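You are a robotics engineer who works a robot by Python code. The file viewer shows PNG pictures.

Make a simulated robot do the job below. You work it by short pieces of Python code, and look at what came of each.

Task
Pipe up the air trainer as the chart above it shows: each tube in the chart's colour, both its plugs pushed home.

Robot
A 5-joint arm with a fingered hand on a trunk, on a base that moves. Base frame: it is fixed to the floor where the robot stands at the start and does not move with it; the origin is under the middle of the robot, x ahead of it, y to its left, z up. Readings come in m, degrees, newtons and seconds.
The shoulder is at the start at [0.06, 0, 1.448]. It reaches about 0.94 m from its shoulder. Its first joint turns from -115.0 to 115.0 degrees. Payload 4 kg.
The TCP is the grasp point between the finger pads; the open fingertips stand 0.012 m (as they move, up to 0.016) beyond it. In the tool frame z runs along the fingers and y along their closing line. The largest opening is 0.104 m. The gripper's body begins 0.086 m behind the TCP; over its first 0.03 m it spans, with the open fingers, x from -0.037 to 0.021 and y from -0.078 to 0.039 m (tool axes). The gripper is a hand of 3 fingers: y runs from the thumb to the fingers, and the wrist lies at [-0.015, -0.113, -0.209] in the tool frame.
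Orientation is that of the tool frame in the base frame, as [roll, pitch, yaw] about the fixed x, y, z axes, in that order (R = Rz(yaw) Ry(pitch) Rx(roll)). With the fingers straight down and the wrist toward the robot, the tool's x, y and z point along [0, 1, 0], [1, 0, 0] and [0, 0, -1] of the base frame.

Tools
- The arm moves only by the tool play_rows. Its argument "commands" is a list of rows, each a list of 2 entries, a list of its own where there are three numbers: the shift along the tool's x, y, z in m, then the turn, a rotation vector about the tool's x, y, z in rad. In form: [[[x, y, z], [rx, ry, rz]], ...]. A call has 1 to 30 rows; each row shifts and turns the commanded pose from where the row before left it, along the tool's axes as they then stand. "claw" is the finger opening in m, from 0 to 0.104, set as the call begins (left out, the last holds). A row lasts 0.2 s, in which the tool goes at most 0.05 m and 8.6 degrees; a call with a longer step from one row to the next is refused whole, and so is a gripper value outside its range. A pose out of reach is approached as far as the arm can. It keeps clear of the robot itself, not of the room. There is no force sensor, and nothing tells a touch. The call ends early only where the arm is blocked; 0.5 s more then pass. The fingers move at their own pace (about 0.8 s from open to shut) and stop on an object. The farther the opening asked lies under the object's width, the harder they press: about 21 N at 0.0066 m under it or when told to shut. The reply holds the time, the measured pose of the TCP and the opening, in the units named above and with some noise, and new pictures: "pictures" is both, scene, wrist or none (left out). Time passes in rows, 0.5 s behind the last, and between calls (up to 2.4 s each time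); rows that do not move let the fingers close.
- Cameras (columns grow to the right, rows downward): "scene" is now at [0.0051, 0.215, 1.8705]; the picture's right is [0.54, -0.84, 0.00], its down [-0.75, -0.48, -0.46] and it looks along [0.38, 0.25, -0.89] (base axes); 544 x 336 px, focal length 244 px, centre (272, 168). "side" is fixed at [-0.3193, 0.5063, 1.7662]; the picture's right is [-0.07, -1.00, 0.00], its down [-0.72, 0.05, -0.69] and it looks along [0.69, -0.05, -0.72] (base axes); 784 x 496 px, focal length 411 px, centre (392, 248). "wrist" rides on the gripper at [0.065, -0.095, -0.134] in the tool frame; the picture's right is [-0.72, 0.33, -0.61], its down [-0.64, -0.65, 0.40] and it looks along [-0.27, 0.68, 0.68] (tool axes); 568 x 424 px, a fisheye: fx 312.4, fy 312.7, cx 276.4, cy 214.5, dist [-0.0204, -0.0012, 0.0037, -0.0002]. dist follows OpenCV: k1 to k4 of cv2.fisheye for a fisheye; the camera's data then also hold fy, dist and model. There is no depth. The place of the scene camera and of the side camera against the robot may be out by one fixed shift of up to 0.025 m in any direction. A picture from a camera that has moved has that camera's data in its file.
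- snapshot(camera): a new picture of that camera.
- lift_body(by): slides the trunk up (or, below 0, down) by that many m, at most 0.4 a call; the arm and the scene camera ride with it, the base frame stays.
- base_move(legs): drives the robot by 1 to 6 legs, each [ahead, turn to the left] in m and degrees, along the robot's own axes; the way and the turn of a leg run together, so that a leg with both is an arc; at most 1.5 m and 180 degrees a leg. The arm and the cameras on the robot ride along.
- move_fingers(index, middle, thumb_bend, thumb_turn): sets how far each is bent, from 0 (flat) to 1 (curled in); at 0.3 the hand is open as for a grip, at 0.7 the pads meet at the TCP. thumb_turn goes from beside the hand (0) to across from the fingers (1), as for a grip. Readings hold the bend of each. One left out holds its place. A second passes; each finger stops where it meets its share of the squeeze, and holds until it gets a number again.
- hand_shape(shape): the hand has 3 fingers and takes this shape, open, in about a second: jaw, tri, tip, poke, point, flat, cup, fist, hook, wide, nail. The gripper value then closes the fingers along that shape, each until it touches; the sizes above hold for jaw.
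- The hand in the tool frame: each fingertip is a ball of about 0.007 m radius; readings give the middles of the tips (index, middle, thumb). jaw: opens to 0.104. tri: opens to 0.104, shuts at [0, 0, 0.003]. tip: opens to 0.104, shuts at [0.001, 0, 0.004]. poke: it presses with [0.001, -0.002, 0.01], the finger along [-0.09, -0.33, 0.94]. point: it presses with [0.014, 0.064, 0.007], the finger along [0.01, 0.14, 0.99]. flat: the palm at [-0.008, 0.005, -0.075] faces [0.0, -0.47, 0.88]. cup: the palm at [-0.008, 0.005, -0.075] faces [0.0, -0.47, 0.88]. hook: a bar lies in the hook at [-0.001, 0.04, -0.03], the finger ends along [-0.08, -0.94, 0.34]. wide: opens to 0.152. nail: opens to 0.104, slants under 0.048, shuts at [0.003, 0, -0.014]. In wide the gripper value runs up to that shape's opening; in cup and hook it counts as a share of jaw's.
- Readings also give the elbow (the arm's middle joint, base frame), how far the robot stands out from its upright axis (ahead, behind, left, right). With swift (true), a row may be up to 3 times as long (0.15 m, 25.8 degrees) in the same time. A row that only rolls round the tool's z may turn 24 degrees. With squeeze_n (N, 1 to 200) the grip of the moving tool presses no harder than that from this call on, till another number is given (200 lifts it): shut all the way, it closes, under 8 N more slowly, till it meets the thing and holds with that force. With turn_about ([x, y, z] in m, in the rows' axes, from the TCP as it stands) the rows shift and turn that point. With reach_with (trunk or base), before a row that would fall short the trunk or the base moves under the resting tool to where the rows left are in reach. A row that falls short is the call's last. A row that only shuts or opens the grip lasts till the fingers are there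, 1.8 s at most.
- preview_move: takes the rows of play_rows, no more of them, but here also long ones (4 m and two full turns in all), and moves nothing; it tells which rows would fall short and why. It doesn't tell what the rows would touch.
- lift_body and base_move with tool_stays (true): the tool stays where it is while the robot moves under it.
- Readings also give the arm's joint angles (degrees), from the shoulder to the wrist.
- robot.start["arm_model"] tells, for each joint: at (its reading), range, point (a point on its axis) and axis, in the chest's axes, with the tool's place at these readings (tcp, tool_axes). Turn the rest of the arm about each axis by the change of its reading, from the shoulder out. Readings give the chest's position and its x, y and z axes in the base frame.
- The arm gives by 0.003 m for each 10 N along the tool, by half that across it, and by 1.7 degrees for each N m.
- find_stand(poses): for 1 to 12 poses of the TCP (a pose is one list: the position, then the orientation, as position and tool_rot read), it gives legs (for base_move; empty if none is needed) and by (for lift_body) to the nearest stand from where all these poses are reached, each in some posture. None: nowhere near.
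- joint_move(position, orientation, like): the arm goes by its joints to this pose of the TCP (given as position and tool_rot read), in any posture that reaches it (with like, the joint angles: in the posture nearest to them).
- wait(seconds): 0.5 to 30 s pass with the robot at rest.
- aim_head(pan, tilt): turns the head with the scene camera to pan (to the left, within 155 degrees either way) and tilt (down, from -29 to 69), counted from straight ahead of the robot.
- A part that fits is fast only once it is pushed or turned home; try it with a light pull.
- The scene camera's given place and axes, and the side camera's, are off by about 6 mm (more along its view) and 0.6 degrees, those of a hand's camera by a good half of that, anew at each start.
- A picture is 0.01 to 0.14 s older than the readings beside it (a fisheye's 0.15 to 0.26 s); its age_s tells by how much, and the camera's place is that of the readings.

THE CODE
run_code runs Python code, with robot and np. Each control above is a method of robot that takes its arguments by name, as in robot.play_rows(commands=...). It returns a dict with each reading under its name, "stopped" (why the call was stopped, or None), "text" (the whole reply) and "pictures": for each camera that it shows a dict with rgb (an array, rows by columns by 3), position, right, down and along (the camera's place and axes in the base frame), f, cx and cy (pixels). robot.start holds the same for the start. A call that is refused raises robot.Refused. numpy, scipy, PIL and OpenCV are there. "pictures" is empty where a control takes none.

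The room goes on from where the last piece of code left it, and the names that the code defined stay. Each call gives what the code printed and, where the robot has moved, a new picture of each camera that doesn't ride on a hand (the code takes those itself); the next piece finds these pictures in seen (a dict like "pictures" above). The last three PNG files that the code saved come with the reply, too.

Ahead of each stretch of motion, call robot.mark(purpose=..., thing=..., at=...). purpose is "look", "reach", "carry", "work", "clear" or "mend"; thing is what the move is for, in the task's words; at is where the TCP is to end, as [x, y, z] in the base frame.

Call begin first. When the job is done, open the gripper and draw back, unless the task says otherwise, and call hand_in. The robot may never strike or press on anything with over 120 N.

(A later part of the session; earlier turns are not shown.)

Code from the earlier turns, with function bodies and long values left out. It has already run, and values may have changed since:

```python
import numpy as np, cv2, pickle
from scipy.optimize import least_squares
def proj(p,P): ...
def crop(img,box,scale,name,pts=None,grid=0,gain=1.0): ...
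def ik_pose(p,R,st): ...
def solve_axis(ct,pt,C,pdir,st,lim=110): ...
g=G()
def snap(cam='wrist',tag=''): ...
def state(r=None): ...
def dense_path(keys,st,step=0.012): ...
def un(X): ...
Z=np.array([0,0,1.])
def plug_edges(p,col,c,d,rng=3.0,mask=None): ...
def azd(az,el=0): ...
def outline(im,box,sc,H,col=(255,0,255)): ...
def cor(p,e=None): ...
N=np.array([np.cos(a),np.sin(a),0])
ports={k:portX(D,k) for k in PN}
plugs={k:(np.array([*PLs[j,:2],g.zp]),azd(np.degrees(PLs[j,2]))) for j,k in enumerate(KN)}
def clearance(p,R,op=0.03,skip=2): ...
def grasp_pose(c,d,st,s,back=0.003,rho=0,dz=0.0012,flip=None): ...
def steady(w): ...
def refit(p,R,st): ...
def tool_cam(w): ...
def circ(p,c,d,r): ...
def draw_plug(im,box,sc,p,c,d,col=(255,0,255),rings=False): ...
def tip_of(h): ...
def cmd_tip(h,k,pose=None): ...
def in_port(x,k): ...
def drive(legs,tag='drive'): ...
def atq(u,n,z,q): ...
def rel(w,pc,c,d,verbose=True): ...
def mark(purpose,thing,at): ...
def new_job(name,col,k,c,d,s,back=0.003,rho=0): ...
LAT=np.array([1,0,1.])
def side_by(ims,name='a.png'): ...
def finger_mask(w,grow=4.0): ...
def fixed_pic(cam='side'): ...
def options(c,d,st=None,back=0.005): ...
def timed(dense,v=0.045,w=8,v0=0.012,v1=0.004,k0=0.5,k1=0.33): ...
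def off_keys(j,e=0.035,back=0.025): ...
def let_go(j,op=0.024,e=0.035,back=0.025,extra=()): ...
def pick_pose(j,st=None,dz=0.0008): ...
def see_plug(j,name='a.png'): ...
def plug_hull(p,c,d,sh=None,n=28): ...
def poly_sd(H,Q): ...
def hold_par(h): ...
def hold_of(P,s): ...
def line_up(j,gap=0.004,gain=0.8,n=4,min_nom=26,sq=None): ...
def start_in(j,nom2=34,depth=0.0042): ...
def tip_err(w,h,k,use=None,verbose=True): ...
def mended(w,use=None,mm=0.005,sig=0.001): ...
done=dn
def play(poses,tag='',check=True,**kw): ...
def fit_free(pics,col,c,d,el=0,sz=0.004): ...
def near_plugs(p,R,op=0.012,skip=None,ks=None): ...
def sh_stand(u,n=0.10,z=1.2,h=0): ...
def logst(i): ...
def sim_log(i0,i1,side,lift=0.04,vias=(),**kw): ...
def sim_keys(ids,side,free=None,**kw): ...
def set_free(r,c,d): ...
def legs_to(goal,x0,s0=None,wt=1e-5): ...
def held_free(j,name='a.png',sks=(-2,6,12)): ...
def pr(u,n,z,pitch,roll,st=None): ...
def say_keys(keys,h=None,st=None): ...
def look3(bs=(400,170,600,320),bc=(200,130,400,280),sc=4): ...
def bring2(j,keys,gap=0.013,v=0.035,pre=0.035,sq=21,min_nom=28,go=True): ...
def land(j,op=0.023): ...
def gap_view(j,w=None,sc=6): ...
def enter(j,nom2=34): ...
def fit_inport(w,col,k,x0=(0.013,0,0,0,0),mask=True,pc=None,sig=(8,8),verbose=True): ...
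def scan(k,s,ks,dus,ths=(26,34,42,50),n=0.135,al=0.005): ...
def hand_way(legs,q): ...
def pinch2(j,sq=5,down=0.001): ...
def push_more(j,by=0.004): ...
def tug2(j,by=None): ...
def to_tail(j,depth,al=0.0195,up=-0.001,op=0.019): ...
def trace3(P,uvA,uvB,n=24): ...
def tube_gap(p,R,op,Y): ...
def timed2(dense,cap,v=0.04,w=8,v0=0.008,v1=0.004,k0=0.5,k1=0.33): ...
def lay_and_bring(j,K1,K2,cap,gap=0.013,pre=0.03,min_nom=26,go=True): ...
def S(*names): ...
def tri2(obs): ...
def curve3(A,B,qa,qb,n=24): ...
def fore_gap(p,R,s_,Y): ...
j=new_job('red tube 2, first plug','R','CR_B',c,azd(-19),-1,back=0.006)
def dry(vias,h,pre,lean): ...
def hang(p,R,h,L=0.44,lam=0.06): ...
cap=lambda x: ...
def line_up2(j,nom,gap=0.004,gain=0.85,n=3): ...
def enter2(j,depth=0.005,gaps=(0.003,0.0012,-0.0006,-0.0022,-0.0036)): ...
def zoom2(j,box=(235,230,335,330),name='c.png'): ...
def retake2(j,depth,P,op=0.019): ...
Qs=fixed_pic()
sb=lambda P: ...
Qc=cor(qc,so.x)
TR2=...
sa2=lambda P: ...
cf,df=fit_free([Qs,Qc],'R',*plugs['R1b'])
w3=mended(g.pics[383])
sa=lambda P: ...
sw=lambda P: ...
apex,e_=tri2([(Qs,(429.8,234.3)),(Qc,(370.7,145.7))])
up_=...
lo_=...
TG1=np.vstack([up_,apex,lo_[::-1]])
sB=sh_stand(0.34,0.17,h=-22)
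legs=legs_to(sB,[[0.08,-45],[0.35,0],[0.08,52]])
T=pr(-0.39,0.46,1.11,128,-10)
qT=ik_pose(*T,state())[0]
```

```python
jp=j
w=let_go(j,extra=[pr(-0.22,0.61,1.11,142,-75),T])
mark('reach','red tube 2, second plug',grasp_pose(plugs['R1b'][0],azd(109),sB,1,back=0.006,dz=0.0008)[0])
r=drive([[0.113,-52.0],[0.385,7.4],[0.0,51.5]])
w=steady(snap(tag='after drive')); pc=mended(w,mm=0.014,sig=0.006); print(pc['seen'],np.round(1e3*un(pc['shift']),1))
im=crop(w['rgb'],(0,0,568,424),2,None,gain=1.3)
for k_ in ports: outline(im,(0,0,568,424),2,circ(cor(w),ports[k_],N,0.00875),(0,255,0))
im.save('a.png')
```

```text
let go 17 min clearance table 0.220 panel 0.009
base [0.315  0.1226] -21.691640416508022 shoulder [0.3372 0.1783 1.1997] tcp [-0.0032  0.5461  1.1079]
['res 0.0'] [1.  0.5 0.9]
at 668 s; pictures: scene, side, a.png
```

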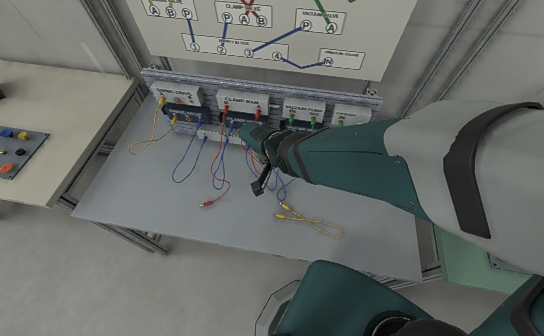

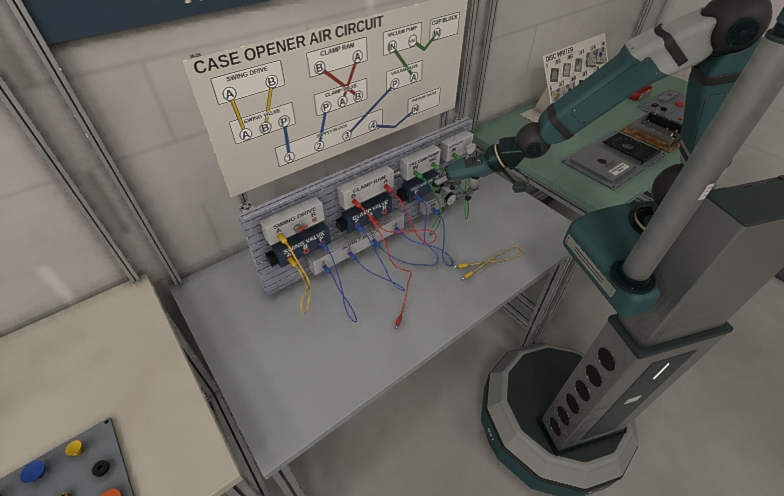

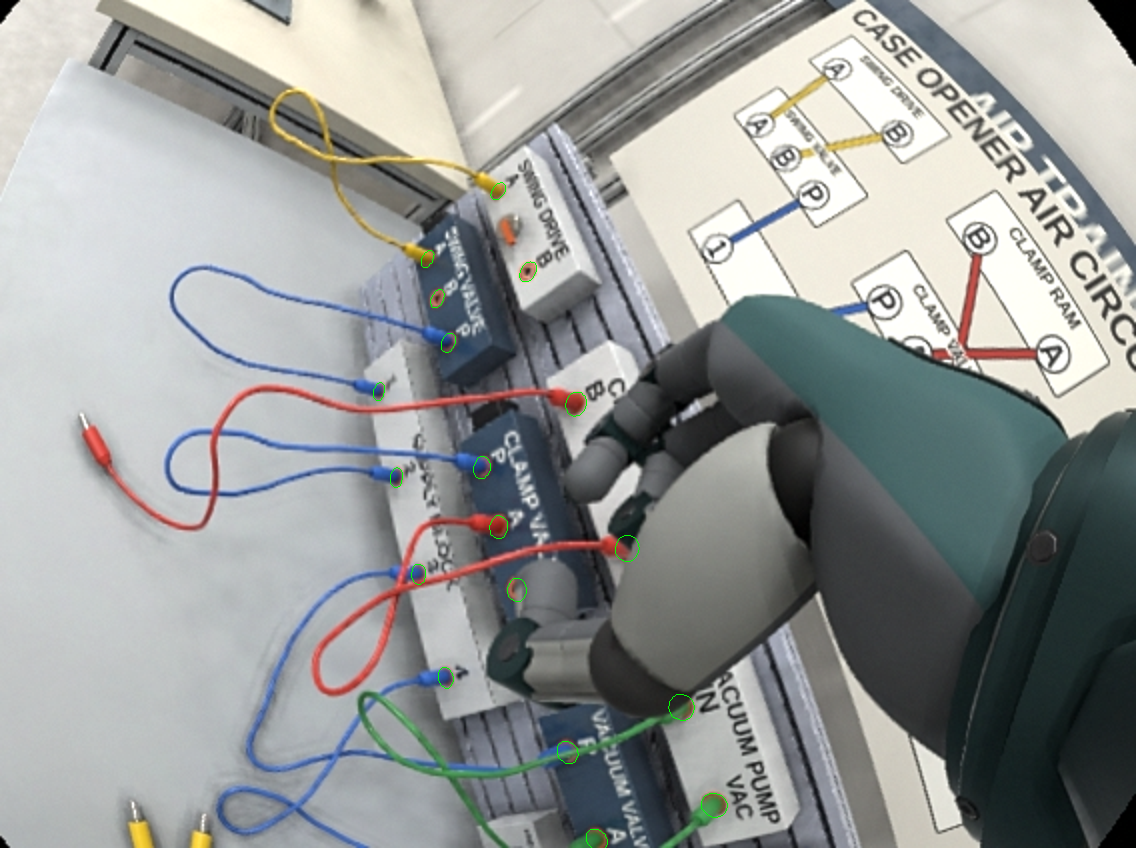

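```python
Qs=fixed_pic(); cf,df=fit_free([Qs,pc],'R',*plugs['R1b']); st=state()
sw=lambda P:[(x/2,y/2) for x,y in P]
TR1=curve3([(330+x/6,200+y/6) for x,y in [(178,30),(250,115),(300,185),(340,260),(365,340),(410,400),(465,418),(490,435),(472,500),(455,590),(428,690)]],sw([(552,396),(480,400),(400,408),(350,406),(300,392),(265,387),(232,402),(215,440),(214,490),(208,520),(185,528),(150,510),(120,485),(106,465)]),Qs,pc); print(np.round([un(x) for x in TR1],3).tolist())
TB2=curve3([(330+x/6,200+y/6) for x,y in [(200,190),(250,265),(300,360),(345,455),(375,495),(415,535),(447,543),(425,515),(365,485),(280,450),(205,405),(152,355)]],sw([(458,461),(390,453),(300,447),(240,435),(200,433),(172,450),(168,475),(190,491),(240,492),(300,474),(345,468),(372,471)]),Qs,pc,n=14); print(np.round([un(x) for x in TB2],3).tolist())
for a in (115,112,109,106):
    p,R,th,q=grasp_pose(cf*[1,1,0]+Z*g.zp,azd(a),st,1,back=0.005,dz=0.0008); print(a,'tilt %.0f'%th,np.round(q),tube_gap(p,R,0.023,TR1[:-2]),'|',tube_gap(p,R,0.023,TB2),'|',tube_gap(p,R,0.023,TR2))
```

```text
side 410 3 ports; shift unz mm [ 1.8 -1.   0.4] turn deg [-0.    0.01  0.01] res 0.03
free fit [-0.1905  0.504   0.7915] az 129.5 el 11.5 [27, 54] rms 0.30 sd [0.2 0.4 0.7 1.6 2.9]
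length 0.430 mean gap 1.2 mm
[[-0.148, 0.737, 1.029], [-0.146, 0.722, 1.024], [-0.144, 0.702, 1.017], [-0.144, 0.691, 1.012], [-0.142, 0.673, 1.005], [-0.142, 0.659, 0.997], [-0.141, 0.65, 0.991], [-0.142, 0.638, 0.982], [-0.143, 0.629, 0.977], [-0.145, 0.616, 0.969], [-0.15, 0.601, 0.962], [-0.153, 0.592, 0.958], [-0.155, 0.577, 0.954], [-0.156, 0.567, 0.951], [-0.153, 0.555, 0.944], [-0.141, 0.545, 0.936], [-0.126, 0.546, 0.918], [-0.107, 0.557, 0.88], [-0.108, 0.558, 0.862], [-0.119, 0.553, 0.833], [-0.134, 0.543, 0.813], [-0.142, 0.535, 0.809], [-0.16, 0.525, 0.791], [-0.174, 0.513, 0.79]]
length 0.428 mean gap 1.5 mm
[[-0.144, 0.733, 0.934], [-0.148, 0.706, 0.927], [-0.15, 0.677, 0.918], [-0.154, 0.652, 0.907], [-0.157, 0.627, 0.896], [-0.162, 0.602, 0.886], [-0.165, 0.576, 0.879], [-0.161, 0.55, 0.868], [-0.141, 0.551, 0.849], [-0.143, 0.587, 0.84], [-0.154, 0.622, 0.835], [-0.169, 0.66, 0.834], [-0.178, 0.697, 0.837], [-0.18, 0.732, 0.84]]
115 tilt 26 [-77.  69.  94. -27.  39.] back2 11 at [-0.12  0.55  0.83] | back2 -10 at [-0.14  0.55  0.85] | wrist 105 at [0.01 0.59 0.94]
112 tilt 29 [-77.  70.  95. -31.  43.] back2 6 at [-0.13  0.55  0.82] | back2 -9 at [-0.14  0.55  0.85] | wrist 105 at [0.01 0.59 0.94]
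109 tilt 33 [-77.  71.  96. -34.  47.] back2 -1 at [-0.13  0.55  0.82] | back2 -6 at [-0.14  0.55  0.85] | wrist 106 at [0.01 0.59 0.92]
106 tilt 38 [-77.  72.  96. -39.  52.] back2 -7 at [-0.13  0.55  0.82] | back1 -3 at [-0.15  0.55  0.85] | wrist 108 at [0.   0.6  0.91]
at 668 s; pictures: none, as the robot has not moved
```

```python
c=cf*[1,1,0]+Z*g.zp
for rho in (-15,-10,0,10,15):
    for a in (120,112):
        try:
            p,R,th,q=grasp_pose(c,azd(a),st,1,back=0.005,rho=rho,dz=0.0008); print(rho,a,'tilt %.0f'%th,np.round(q),clearance(p,R,0.023)[:2],tube_gap(p,R,0.023,TR1[:-2]),'|',tube_gap(p,R,0.023,TB2))
        except Exception as e: print(rho,a,e)
```

```text
-15 120 tilt 27 [-77.  73.  97. -48.  31.] (np.float64(-0.006), 3) back2 12 at [-0.13  0.55  0.82] | back2 -5 at [-0.14  0.55  0.85]
-15 112 tilt 38 [-77.  76.  96. -55.  41.] (np.float64(-0.007), 3) back2 -2 at [-0.13  0.55  0.82] | back2 -0 at [-0.14  0.55  0.85]
-10 120 tilt 25 [-77.  71.  96. -40.  32.] (np.float64(-0.002), 3) back2 14 at [-0.13  0.55  0.82] | back2 -6 at [-0.15  0.55  0.85]
-10 112 tilt 35 [-77.  74.  97. -48.  42.] (np.float64(-0.003), 3) back2 -0 at [-0.13  0.55  0.82] | back2 -3 at [-0.14  0.55  0.85]
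0 120 tilt 21 [-77.  69.  93. -23.  32.] (np.float64(0.005), 3) back2 18 at [-0.11  0.55  0.89] | back2 -10 at [-0.15  0.55  0.86]
0 112 tilt 29 [-77.  70.  95. -31.  43.] (np.float64(0.005), 3) back2 6 at [-0.13  0.55  0.82] | back2 -9 at [-0.14  0.55  0.85]
10 120 tilt 16 [-77.  68.  86.  -5.  32.] (np.float64(-0.001), 2) body 10 at [-0.13  0.55  0.92] | back2 -14 at [-0.16  0.55  0.86]
10 112 tilt 22 [-77.  68.  89. -11.  42.] (np.float64(-0.001), 2) back2 15 at [-0.13  0.55  0.82] | back2 -14 at [-0.15  0.55  0.85]
15 120 tilt 13 [-77.  69.  82.   4.  31.] (np.float64(-0.004), 2) body 4 at [-0.13  0.55  0.93] | back2 -15 at [-0.16  0.55  0.87]
15 112 tilt 18 [-77.  68.  85.  -1.  41.] (np.float64(-0.004), 2) body 8 at [-0.13  0.55  0.92] | back2 -16 at [-0.15  0.55  0.86]
at 668 s; pictures: none, as the robot has not moved
```

```python
j=new_job('red tube 2, second plug','R','CV_B',c-g.sh*[1,1,0],azd(111),1,back=0.005,rho=-3)
p,R,q=pick_pose(j); q0=ik_pose(*g.cmd,st)[0]
keys=[g.cmd,atq(-0.09,0.47,1.02,q0+0.5*(q-q0)),atq(-0.175,0.465,0.88,q),refit(p+Z*0.022-0.008*N,R,st)]
poses=timed(dense_path(keys,st,0.005),v1=0.008)
for P_ in poses[::2]+poses[-1:]: print(np.round(un(P_[0]),3),tube_gap(*P_,0.023,TR1[:-2]),'|',tube_gap(*P_,0.023,TB2))
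mark('reach',j.name,p); play(poses+[poses[-1]]*3,'to '+j.name,claw=0.023,squeeze_n=5,pictures='none'); w=see_plug(j)
cf2,df2=fit_free([pc,j.pc],'R',cf,df); cf3,df3=fit_free([Qs,pc,j.pc],'R',cf,df)
```

```text
[-0.012  0.538  1.099] i2 186 at [-0.14  0.65  0.99] | i2 256 at [-0.15  0.66  0.91]
[-0.05   0.506  1.06 ] i2 155 at [-0.16  0.57  0.95] | i2 223 at [-0.16  0.59  0.88]
[-0.102  0.474  0.997] i2 90 at [-0.14  0.54  0.94] | i2 158 at [-0.16  0.56  0.87]
[-0.148  0.467  0.923] m3 32 at [-0.14  0.54  0.94] | i2 83 at [-0.16  0.55  0.87]
[-0.179  0.476  0.855] back2 8 at [-0.13  0.55  0.92] | m3 26 at [-0.16  0.55  0.87]
[-0.189  0.488  0.817] back2 15 at [-0.12  0.55  0.9 ] | back2 -0 at [-0.16  0.55  0.86]
[-0.193  0.496  0.796] back2 17 at [-0.12  0.55  0.84] | back2 -10 at [-0.15  0.55  0.85]
[-0.193  0.496  0.796] back2 17 at [-0.12  0.55  0.84] | back2 -10 at [-0.15  0.55  0.85]
pic 411 off cmd mm [-0.8  0.7  1. ] deg [ 0.02 -0.23  0.02]
ports ['res 0.0'] true-read mm [1.  0.5 0.9]
plug [-0.1916  0.5042  0.7868] az 123.2 n 96 rms 0.20 moved [-0.1  0.7  0. ]
in tool: along 1.0 up -25.0 y 5.9 tilt 32.3 skew -11.9
free fit [-0.1922  0.5058  0.7847] az 120.3 el -3.4 [54, 94] rms 0.46 sd [0.2 0.3 0.5 1.1 1.5]
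free fit [-0.1919  0.5051  0.7858] az 121.3 el -2.3 [29, 54, 95] rms 0.50 sd [0.2 0.3 0.4 1.  1.3]
at 672 s; pictures: scene, side, a.png
```

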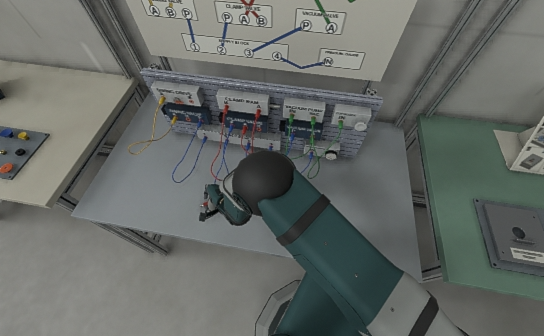

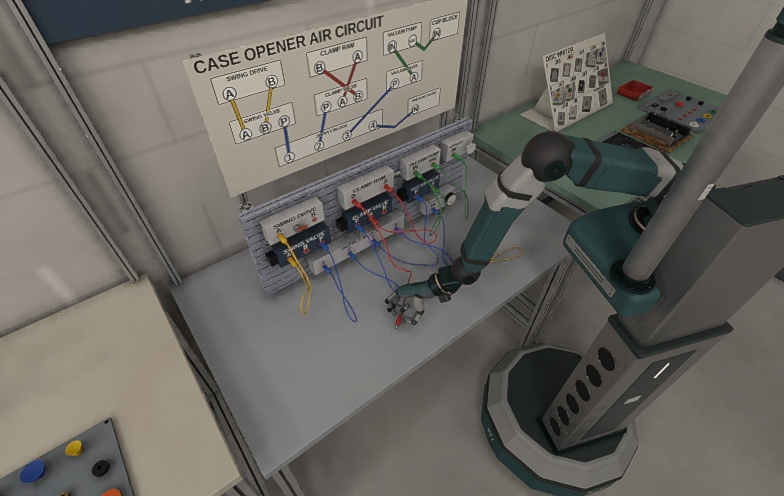

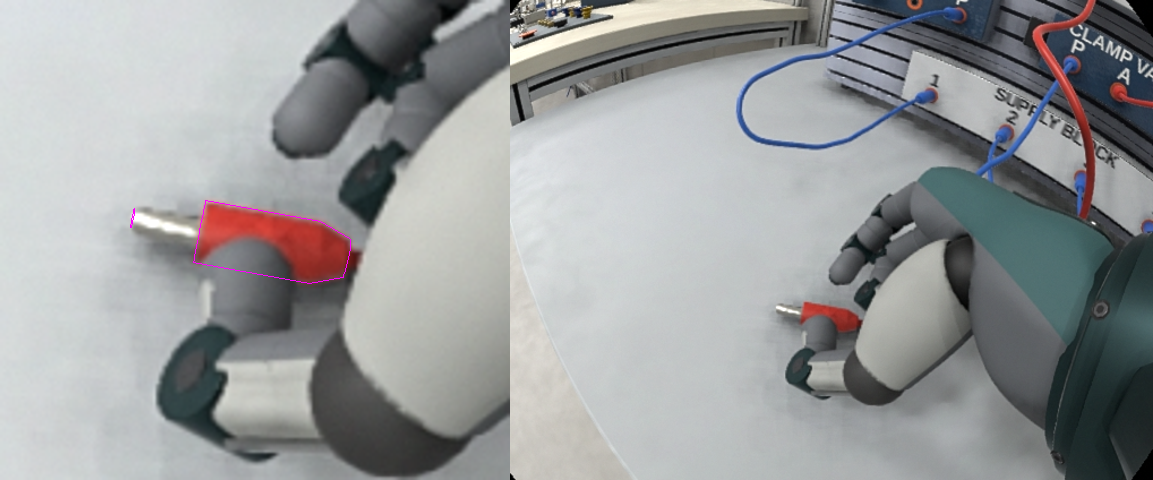

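```python
j.c=j.fit[0]-j.sh*[1,1,0]*0.7; j.d=azd(109); j.back=0.0055; j.rho=-2
w=land(j)
```

```text
tilt 34.8 [-77.  72.  96. -38.  48.]
pic 412 off cmd mm [-0.4  1.2  2.2] deg [-0.13 -0.05  0.05]
ports ['res 0.0'] true-read mm [1.  0.5 0.9]
plug [-0.1914  0.505   0.7868] az 124.1 n 126 rms 0.46 moved [0.9 1.1 0. ]
in tool: along 5.4 up -3.9 y -0.8 tilt 34.3 skew -15.0
at 673 s; pictures: scene, side, a.png
```

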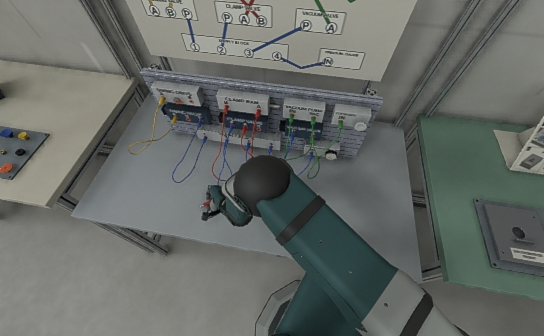

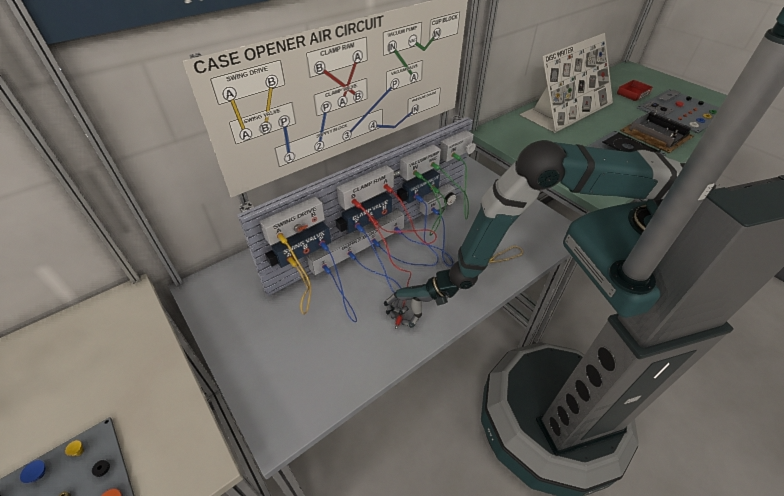

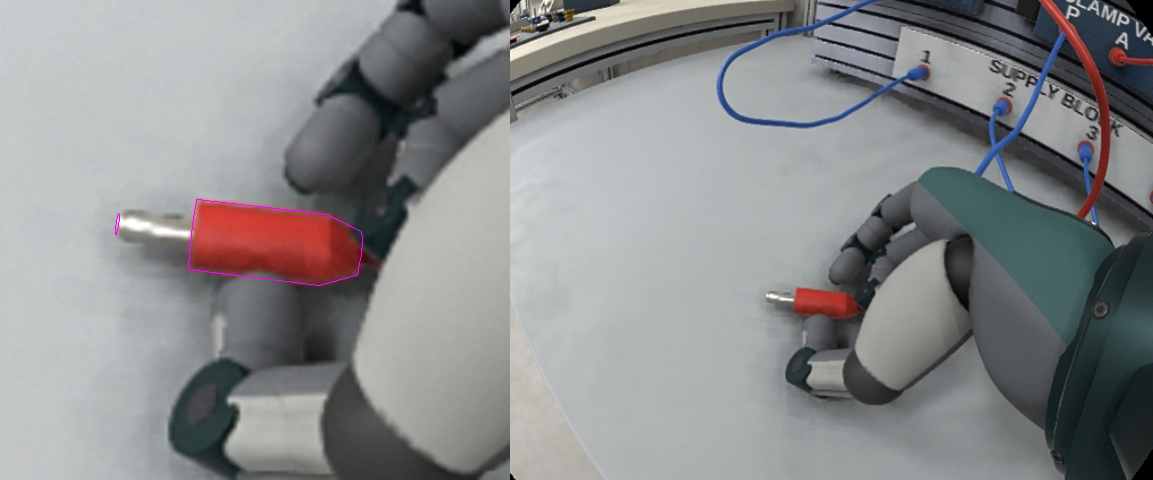

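```python
j.h=hold_of([0.0045,-0.0038,0,29,-2],1)
def plug_gap(p,R,h,Y):
    c=p+R@h[0]; d=R@h[1]; X=c+np.outer(np.linspace(-0.0165,0.028,8),d); Yd=np.vstack([a+np.outer(np.linspace(0,1,5),b-a) for a,b in zip(Y,Y[1:])]); return round(1e3*(np.linalg.norm(X[:,None]-Yd[None],axis=2).min()-0.0085))
K=[pr(-0.197,0.485,0.835,134,52),pr(-0.15,0.465,0.95,137,80),pr(-0.04,0.52,1.04,143,125),pr(0.0,0.64,1.03,150,148),pr(-0.005,0.70,0.965,152,150)]
poses=bring2(j,K,gap=0.011,pre=0.010,min_nom=29,go=False)
for P_ in poses[::2]+poses[-1:]: print(np.round(un(P_[0]),3),'R2',tube_gap(*P_,0.012,TR2),plug_gap(*P_,j.h,TR2),'| G1',tube_gap(*P_,0.012,TG1),plug_gap(*P_,j.h,TG1),'| B2',tube_gap(*P_,0.012,TB2)[:10],near_plugs(*P_,0.012,'CV_B'),clearance(*P_,0.012)[2])
```

```text
26 min clearance table 0.016 panel 0.018
   [-0.193  0.504  0.775] q [-77.  72.  96. -38.  48.] az 111 el 6
   [-0.197  0.485  0.835] q [-78.  61. 103. -29.  52.] az 109 el 6
   [-0.15   0.465  0.95 ] q [-77.  39. 121. -24.  80.] az 85 el 16
   [-0.04  0.52  1.04] q [-67.  19. 134. -10. 125.] az 31 el 14
   [-0.    0.64  1.03] q [-57.  27. 118.   5. 148.] az 1 el 3
   [-0.005  0.7    0.965] q [-55.  41. 105.   6. 150.] az -4 el 1
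   [-0.051  0.717  0.927] q [-57.  51.  93.   9. 148.] az 0 el 0
   [-0.051  0.727  0.927] q [-56.  52.  91.  11. 148.] az 0 el -0
[]
[-0.194  0.5    0.787] R2 wrist 109 at [0.01 0.59 0.94] 214 | G1 wrist 127 at [0.01 0.61 0.92] 240 | B2 back2 -9 a [] 0.196
[-0.192  0.486  0.836] R2 back2 117 at [-0.02  0.61  0.92] 198 | G1 back2 140 at [0.01 0.61 0.92] 224 | B2 m3 4 at [- [] 0.208
[-0.171  0.474  0.899] R2 back2 110 at [-0.02  0.61  0.92] 178 | G1 back2 133 at [0.01 0.61 0.92] 202 | B2 i3 42 at [ [] 0.222
[-0.143  0.474  0.946] R2 back2 100 at [0.01 0.59 0.94] 165 | G1 back2 119 at [0.01 0.61 0.92] 184 | B2 i3 87 at [ [] 0.224
[-0.112  0.484  0.98 ] R2 back2 91 at [0.01 0.59 0.94] 149 | G1 back2 114 at [0.01 0.61 0.92] 168 | B2 i2 126 at  [] 0.221
[-0.081  0.501  1.006] R2 i3 86 at [0.01 0.59 0.94] 133 | G1 i3 108 at [0.01 0.61 0.92] 155 | B2 i2 161 at  [] 0.218
[-0.052  0.525  1.026] R2 i3 77 at [0.01 0.59 0.94] 110 | G1 i3 100 at [0.01 0.61 0.92] 141 | B2 i2 189 at  [] 0.209
[-0.027  0.562  1.035] R2 i3 72 at [0.01 0.6  0.94] 75 | G1 i3 87 at [0.07 0.64 0.96] 123 | B2 i1 201 at  [] 0.187
[-0.008  0.62   1.027] R2 i1 61 at [-0.04  0.66  1.  ] 42 | G1 i3 42 at [0.07 0.65 0.98] 77 | B2 i1 191 at  [] 0.139
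[-0.003  0.676  0.991] R2 t2 32 at [-0.04  0.67  1.02] 36 | G1 i3 -3 at [0.07 0.65 0.98] 59 | B2 t1 164 at  [] 0.087
[-0.022  0.705  0.952] R2 t3 24 at [-0.04  0.68  1.02] 39 | G1 back1 -2 at [0.07 0.66 0.99] 78 | B2 t1 126 at  ['VP_IN tube body 10 @90'] 0.046
[-0.042  0.714  0.934] R2 t3 14 at [-0.04  0.68  1.02] 33 | G1 back1 14 at [0.07 0.66 0.99] 88 | B2 t2 101 at  [] 0.032
[-0.051  0.722  0.927] R2 body 8 at [-0.04  0.66  1.  ] 35 | G1 back1 23 at [0.07 0.66 0.99] 99 | B2 t2 88 at [ ['CR_A tube body 8 @90'] 0.023
[-0.051  0.727  0.927] R2 body 8 at [-0.04  0.66  1.01] 39 | G1 back1 24 at [0.07 0.66 1.  ] 103 | B2 t2 87 at [ ['CR_A tube body 7 @90'] 0.018
at 673 s; pictures: scene, side
```

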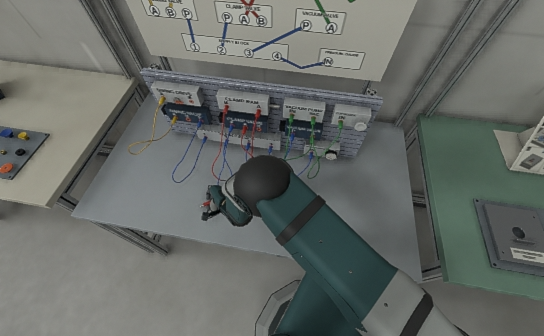

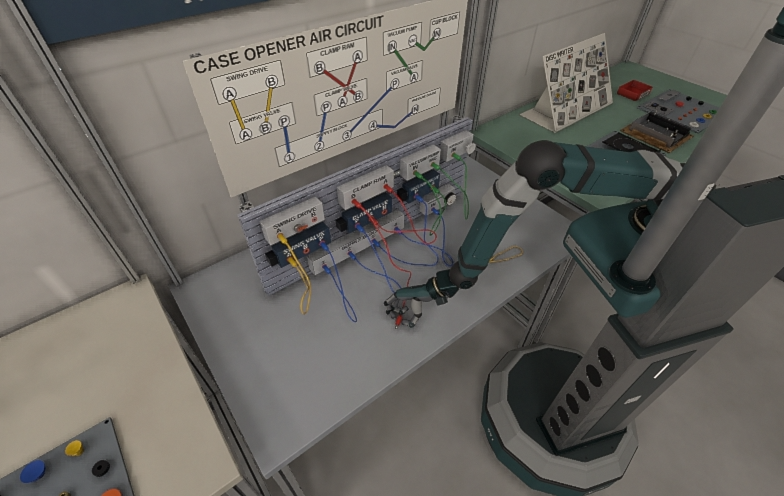

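```python
K=[pr(-0.197,0.485,0.835,134,52),pr(-0.15,0.465,0.95,137,80),pr(-0.045,0.52,1.03,143,125),pr(-0.012,0.635,1.02,150,147),pr(-0.021,0.70,0.96,152,149)]
poses=bring2(j,K,gap=0.011,pre=0.010,min_nom=29,go=False)
for P_ in poses[-11::2]: print(np.round(un(P_[0]),3),'R2',tube_gap(*P_,0.012,TR2),plug_gap(*P_,j.h,TR2),'| G1',tube_gap(*P_,0.012,TG1))
pinch2(j); j.h=hold_of([0.0045,-0.0038,0,29,-2],1)
w=bring2(j,K,gap=0.011,pre=0.010,sq=15,min_nom=29)
```

```text
25 min clearance table 0.016 panel 0.018
   [-0.193  0.504  0.775] q [-77.  72.  96. -38.  48.] az 111 el 6
   [-0.197  0.485  0.835] q [-78.  61. 103. -29.  52.] az 109 el 6
   [-0.15   0.465  0.95 ] q [-77.  39. 121. -24.  80.] az 85 el 16
   [-0.045  0.52   1.03 ] q [-68.  21. 133. -11. 125.] az 32 el 14
   [-0.012  0.635  1.02 ] q [-58.  29. 117.   4. 147.] az 3 el 3
   [-0.021  0.7    0.96 ] q [-56.  43. 103.   6. 149.] az -2 el 1
   [-0.051  0.717  0.927] q [-57.  51.  93.   9. 148.] az 0 el 0
   [-0.051  0.727  0.927] q [-56.  52.  91.  11. 148.] az 0 el -0
[]
[-0.031  0.57   1.026] R2 i3 60 at [0.01 0.61 0.94] 64 | G1 i3 79 at [0.07 0.64 0.96]
[-0.017  0.633  1.012] R2 t1 42 at [-0.04  0.66  1.01] 26 | G1 i3 34 at [0.07 0.65 0.98]
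[-0.02   0.685  0.973] R2 t2 11 at [-0.04  0.67  1.02] 22 | G1 back1 -1 at [0.07 0.65 0.98]
[-0.036  0.708  0.944] R2 t3 13 at [-0.04  0.68  1.02] 33 | G1 back1 9 at [0.07 0.66 0.99]
[-0.049  0.717  0.93 ] R2 body 11 at [-0.04  0.66  1.  ] 32 | G1 back1 20 at [0.07 0.66 0.99]
[-0.051  0.727  0.927] R2 body 8 at [-0.04  0.66  1.01] 39 | G1 back1 24 at [0.07 0.66 1.  ]
closed to 0.014 over cmd 2.6 mm
25 min clearance table 0.015 panel 0.018
t 680.3 tcp unz [-0.0502  0.7286  0.9266] err mm (u,n,z) [1.2 1.6 0. ] rot err [ 0.34 -0.05 -0.13] w 0.0046 q [-56.5  51.7  91.3  10.2 148. ] chest [ 0.2769 -0.1936 12.0876  1.1997]
held: along 6.0 up -4.9 y -0.8 tilt 24.6 skew -1.7 n 95 rms 0.32 w 0.0046
   pic 413 tip-port mm [ 2.  -6.7  1.9] cmd [ 1.8 -9.2 -0.1] az -4.0 el 2.4 ['CV_B 0.96', 'res 0.0'] true-read [0.2 1.  1.3]
at 680 s; pictures: scene, side, a.png
```

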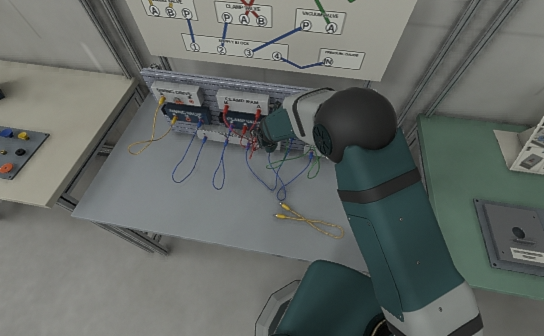

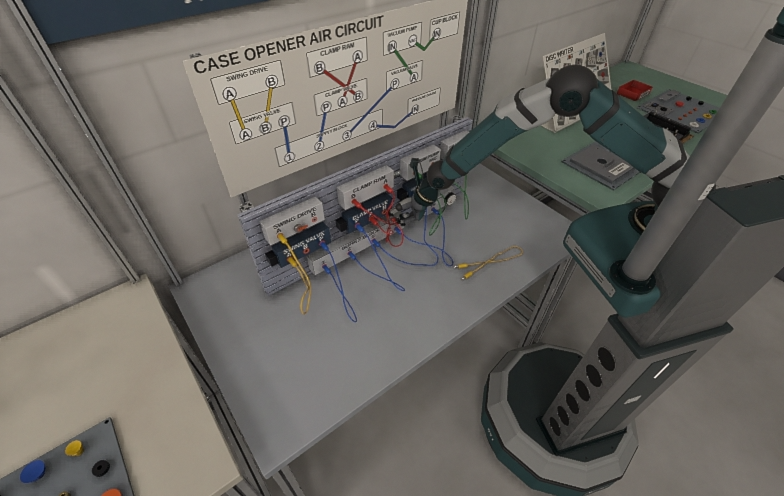

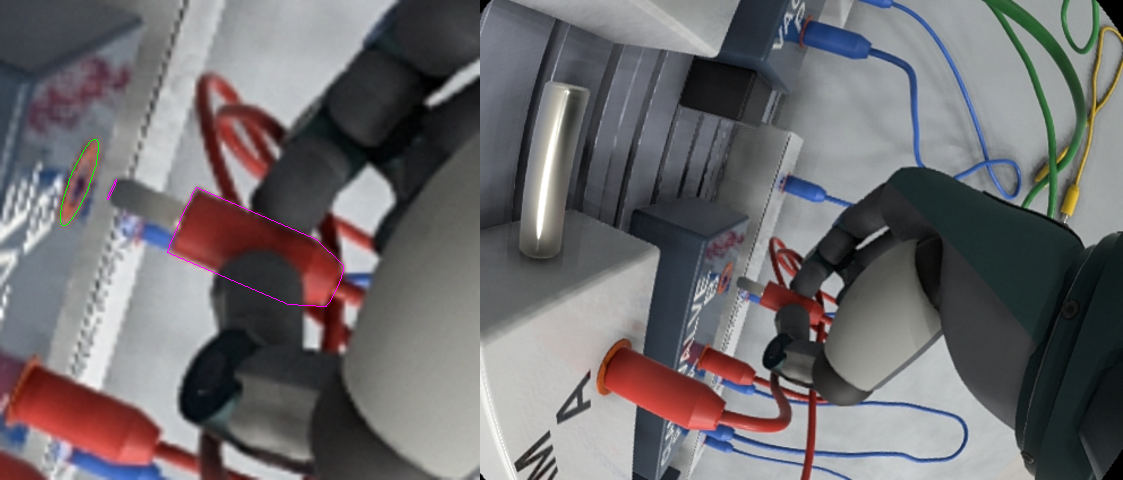

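```python
qs=snap('side'); qc=snap('scene')
side_by([crop(qs['rgb'],(345,175,435,265),8,None,gain=1.4),crop(qc['rgb'],(205,90,295,180),8,None,gain=1.4)])
crop(j.w['rgb'],(180,170,400,424),3.5,None,gain=1.4).save('b.png')
```

```text
at 680 s; pictures: a.png, b.png
```

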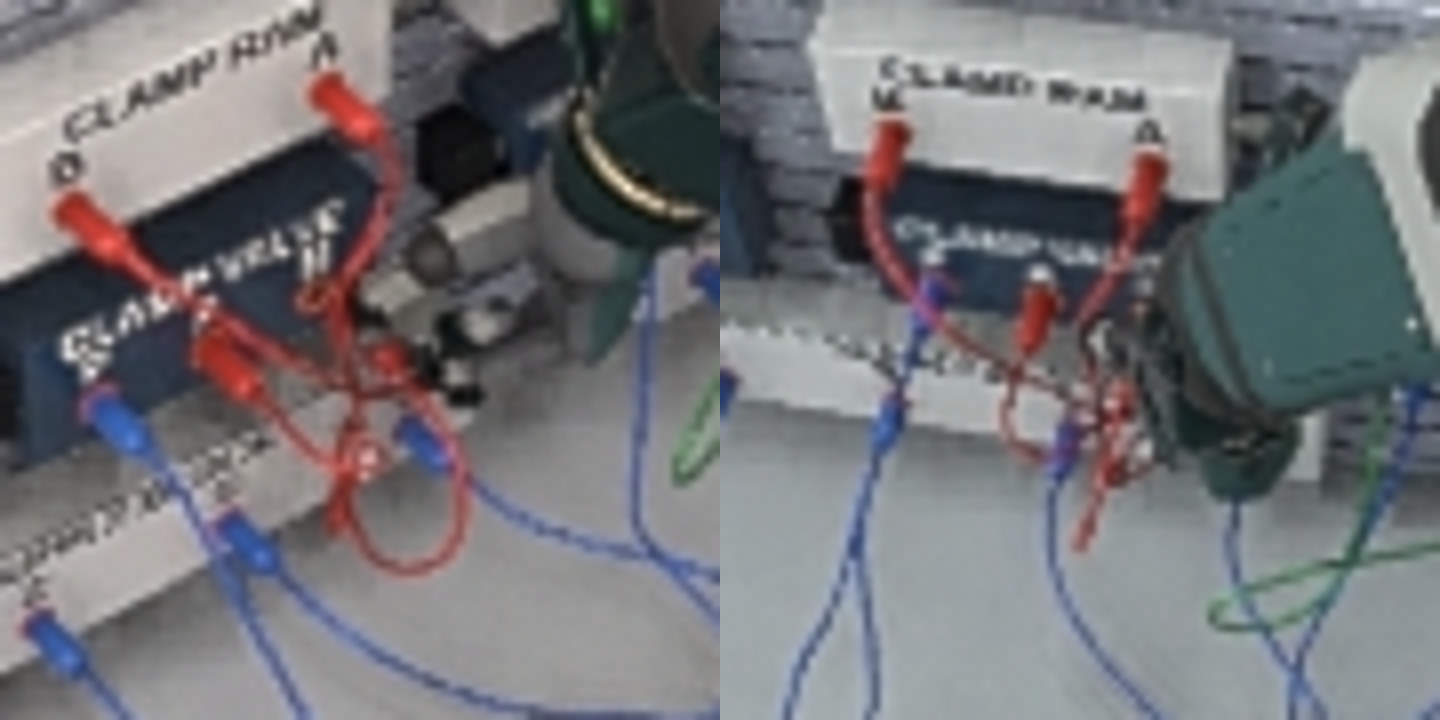

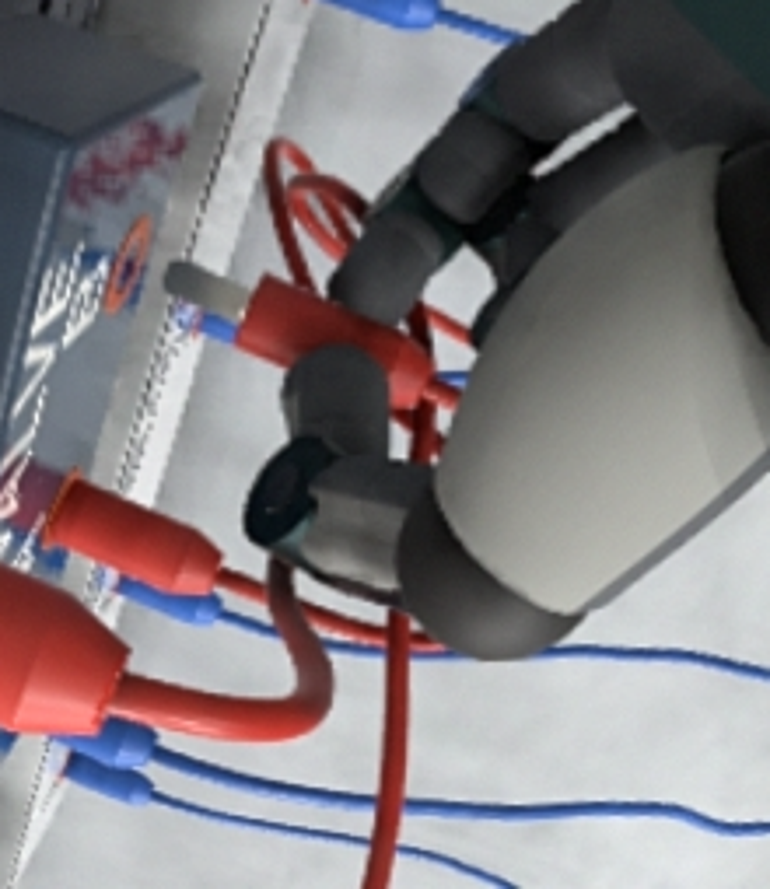

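```python
w=line_up(j,gap=0.0045,gain=0.9,n=3,min_nom=27); side_by([j.im,gap_view(j).resize((600,480))])
```

```text
min clearance table 0.119 panel 0.009
held: along 6.2 up -4.0 y -1.5 tilt 22.3 skew -3.8 n 102 rms 0.49 w 0.0046
   pic 416 tip-port mm [ 0.4 -1.8  3. ] cmd [ 0.6 -4.3  1.1] az -2.4 el 4.7 ['CV_B 0.89', 'res 0.1'] true-read [0.4 1.8 1.2]
at 681 s; pictures: scene, side, a.png
```

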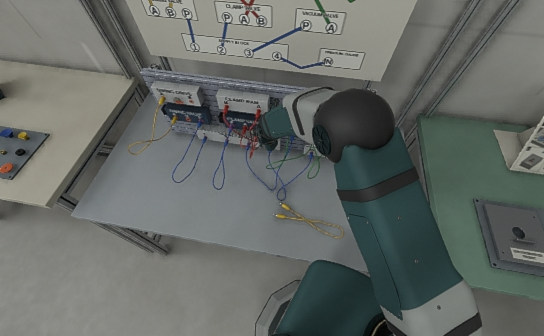

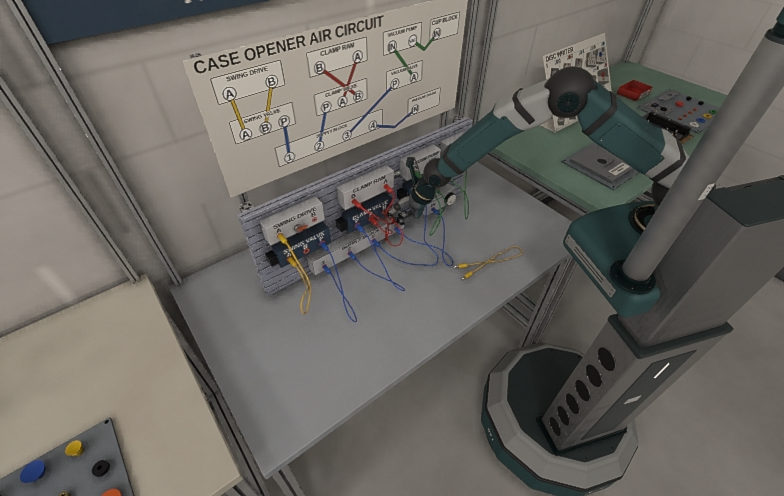

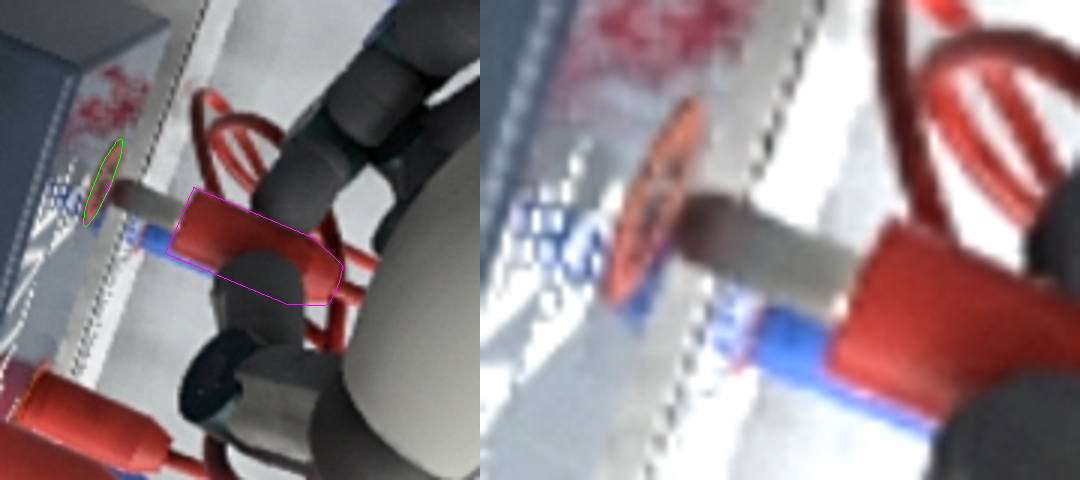

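```python
S('fit_held')
w=j.w; tc=tool_cam(w); P=hold_par(j.h); res_=[]
for ww in (g.pics[413],w):
    tc=tool_cam(ww)
    for sy in (0.0001,0.002):
        x=np.array([0.006,-0.005,0,24,-2.]); mk=lambda x:hold_of(x,1)
        for rng in (4,2.5,1.5):
            E=plug_edges(tc,'R',*mk(x),rng,finger_mask(ww)); E=E[(E[:,0]<272)]
            E=E[~((E[:,0]>259)&(E[:,1]<262))]
            f=lambda x:np.r_[poly_sd(plug_hull(tc,*mk(x)),E)/0.3,(x[2]+0.0001)/sy,(x[4]+2.5)/1.5,(x[3]-24)/10]
            so=least_squares(f,x,x_scale=[1e-3]*3+[3,3],loss='soft_l1'); x=so.x
        print(ww['id'],sy,np.round(x*[1e3,1e3,1e3,1,1],1),len(E),'rms %.2f'%np.sqrt(np.mean((f(x)[:-3]*.3)**2))); tip_err(ww,mk(x),j.k); res_.append(x)
box=(215,225,315,305); im=crop(w['rgb'],box,8,None,gain=1.6); draw_plug(im,box,8,tc,*hold_of(res_[2],1)); im.save('a.png')
```

```text
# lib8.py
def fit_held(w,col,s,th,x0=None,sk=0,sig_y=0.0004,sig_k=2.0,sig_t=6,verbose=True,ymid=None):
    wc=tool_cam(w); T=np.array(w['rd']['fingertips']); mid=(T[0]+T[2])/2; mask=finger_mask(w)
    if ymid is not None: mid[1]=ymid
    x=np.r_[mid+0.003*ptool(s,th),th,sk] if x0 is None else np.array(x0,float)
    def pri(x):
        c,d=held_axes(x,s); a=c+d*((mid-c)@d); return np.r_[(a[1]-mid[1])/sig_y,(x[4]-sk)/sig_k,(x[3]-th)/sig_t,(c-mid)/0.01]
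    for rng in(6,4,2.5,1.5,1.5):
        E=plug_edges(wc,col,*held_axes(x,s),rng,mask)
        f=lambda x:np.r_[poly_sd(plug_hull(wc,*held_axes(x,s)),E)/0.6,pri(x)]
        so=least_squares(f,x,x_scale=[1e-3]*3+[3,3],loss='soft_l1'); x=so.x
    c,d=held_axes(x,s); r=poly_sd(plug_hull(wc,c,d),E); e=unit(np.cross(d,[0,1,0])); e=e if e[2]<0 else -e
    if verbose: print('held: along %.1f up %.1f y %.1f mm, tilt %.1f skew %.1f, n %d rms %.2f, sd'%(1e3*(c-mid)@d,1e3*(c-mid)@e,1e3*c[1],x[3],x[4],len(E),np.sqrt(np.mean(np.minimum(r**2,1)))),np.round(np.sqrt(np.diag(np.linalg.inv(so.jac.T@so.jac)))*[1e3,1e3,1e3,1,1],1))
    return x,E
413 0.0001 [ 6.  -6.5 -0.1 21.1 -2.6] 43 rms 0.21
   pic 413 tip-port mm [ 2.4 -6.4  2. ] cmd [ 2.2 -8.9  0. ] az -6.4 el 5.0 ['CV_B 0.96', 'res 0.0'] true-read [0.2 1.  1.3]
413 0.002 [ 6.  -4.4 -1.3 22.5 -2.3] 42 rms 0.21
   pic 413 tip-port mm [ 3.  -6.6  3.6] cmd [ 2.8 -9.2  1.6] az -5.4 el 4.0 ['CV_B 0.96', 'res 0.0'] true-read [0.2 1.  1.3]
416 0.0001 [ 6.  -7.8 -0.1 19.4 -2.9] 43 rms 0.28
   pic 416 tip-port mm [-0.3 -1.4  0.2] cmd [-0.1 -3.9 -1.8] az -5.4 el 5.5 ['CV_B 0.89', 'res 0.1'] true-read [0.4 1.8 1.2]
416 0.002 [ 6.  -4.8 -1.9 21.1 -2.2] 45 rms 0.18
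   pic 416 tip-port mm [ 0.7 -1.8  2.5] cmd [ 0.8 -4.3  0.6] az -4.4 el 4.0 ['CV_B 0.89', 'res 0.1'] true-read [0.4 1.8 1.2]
at 681 s; pictures: a.png
```

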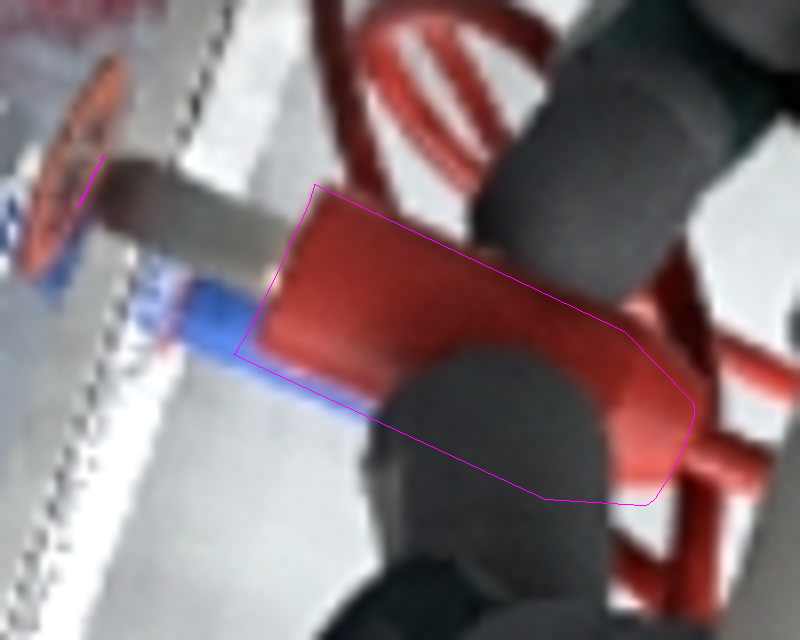

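```python
j.h=hold_of([0.006,-0.005,-0.0009,22,-2.7],1); j.e=tip_err(j.w,j.h,j.k)
j.off=(cmd_tip(j.h,j.k)-j.e)*LAT; print(np.round(j.off*1e3,1))
start_in(j,33); print(g.last['grip_width']); side_by([j.im,gap_view(j).resize((600,480))])
```

```text
pic 416 tip-port mm [ 0.4 -1.8  1.5] cmd [ 0.6 -4.3 -0.4] az -3.4 el 3.9 ['CV_B 0.89', 'res 0.1'] true-read [0.4 1.8 1.2]
[ 0.1 -0.  -1.9]
min clearance table 0.116 panel 0.001
pic 417 CV_B depth 4.7 mm az -1.4 el 1.3 off [ 1.4 -0.6] n 107 rms 0.25 sd [0.1 0.7 1.3]
    ['res 0.0'] in tool: along 4.6 up -5.7 y -0.5 tilt 31.3 skew -3.1
0.0046
at 684 s; pictures: scene, side, a.png
```

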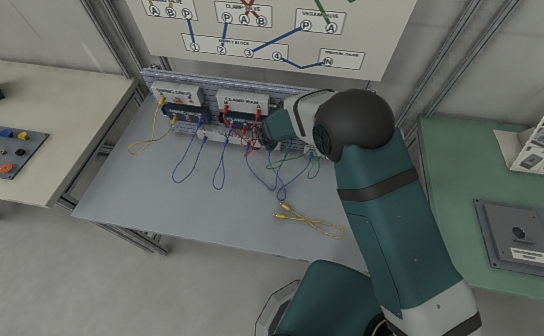

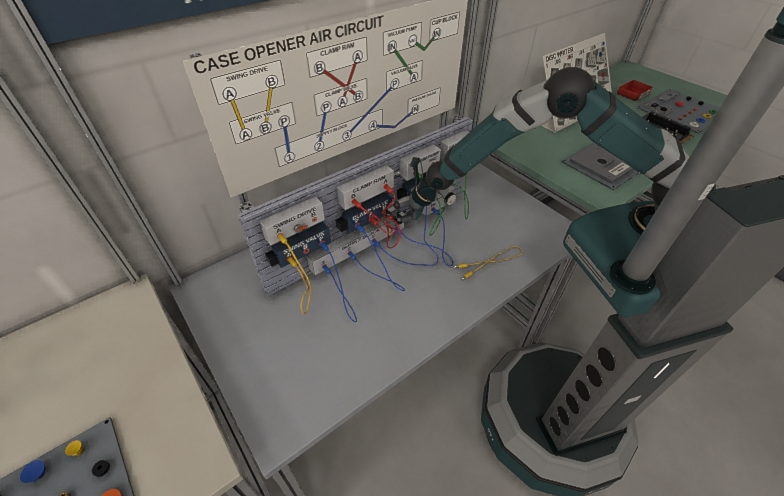

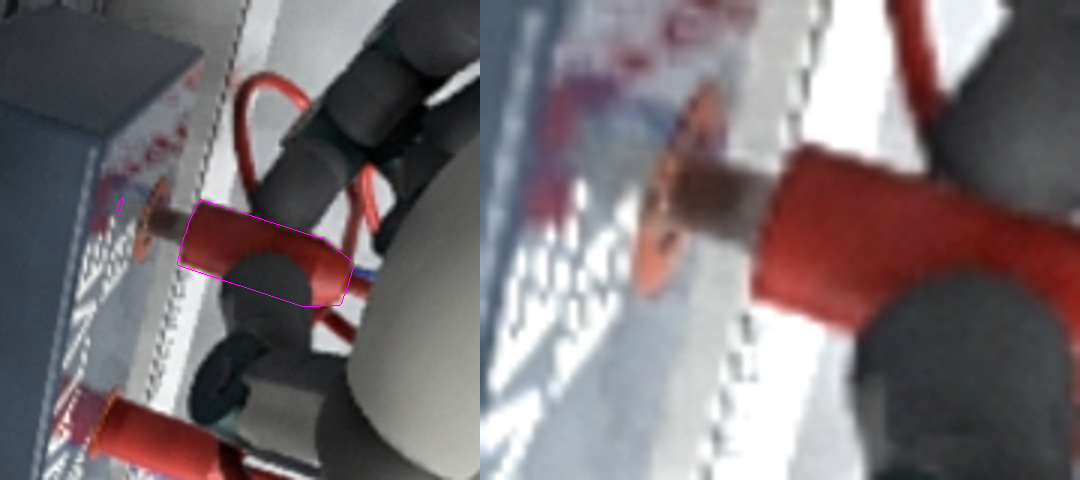

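```python
def by_plugs(w,ks,extra=None):
    """picture with its place mended by seated plugs"""
    w0=dict(w); w0['position']=w['position']+g.sh; pc=cor(w0); e=np.zeros(6); m=finger_mask(w)
    for rng in (6,3,2,1.5):
        q=cor(pc,e); Es=[plug_edges(q,done[k],*in_port((0.0141,0,0,0,0),k),rng,m) for k in ks]
        f=lambda e:np.r_[np.concatenate([poly_sd(plug_hull(cor(pc,e),*in_port((0.0141,0,0,0,0),k)),E)/1.5 for k,E in zip(ks,Es) if len(E)>8]),e[:3]/0.0015,e[3:]/0.002]
        e=least_squares(f,e,x_scale=1e-3,loss='soft_l1').x
    q=cor(pc,e); q['shift']=q['position']-cor(w)['position']; q['seen']=['%s %d'%(k,len(E)) for k,E in zip(ks,Es)]; q['nseen']=2; q.pop('mend',None)
    w['mend']=((tuple(ports['S1']),0.005,0.001,2),q); print(q['seen'],'true-read',np.round(1e3*un(q['shift']),1)); return q
def port_look2(j,x0,ks,sig=(4,4),box=(190,185,350,345),new=True):
    if new: j.w=steady(snap(tag=j.name))
    w=j.w; q=by_plugs(w,ks); j.xi,j.pc,E=fit_inport(w,j.col,j.k,x0,sig=sig,pc=q); j.n=len(E); j.hp=rel(w,j.pc,*in_port(j.xi,j.k))
    im=crop(w['rgb'],box,3,None,gain=1.4); draw_plug(im,box,3,j.pc,*in_port(j.xi,j.k)); outline(im,box,3,circ(q,ports[j.k],N,0.00875),(0,255,0)); j.im=im; side_by([im,gap_view(j).resize((600,480)),crop(w['rgb'],(0,0,568,424),480/424,None,gain=1.25).resize((643,480))]); return w
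print([(k_,np.round(proj(mended(j.w),ports[k_]-0.013*N)).tolist()) for k_ in ('CV_A','CR_A','VV_P','CV_P','S4')])
w=port_look2(j,(0.006,0,0,0,0),['CV_A','CR_A','VV_P'],new=False)
```

```text
[('CV_A', [241.0, 334.0]), ('CR_A', [185.0, 379.0]), ('VV_P', [319.0, 38.0]), ('CV_P', [228.0, 383.0]), ('S4', [300.0, 169.0])]
['CV_A 79', 'CR_A 265', 'VV_P 160'] true-read [-2.1  2.6  2. ]
pic 417 CV_B depth 5.9 mm az -1.1 el 1.4 off [ 0.  -0.2] n 107 rms 0.24 sd [0.1 0.5 1.1]
in tool: along 4.6 up -5.6 y -0.6 tilt 31.0 skew -3.3
at 684 s; pictures: a.png
```

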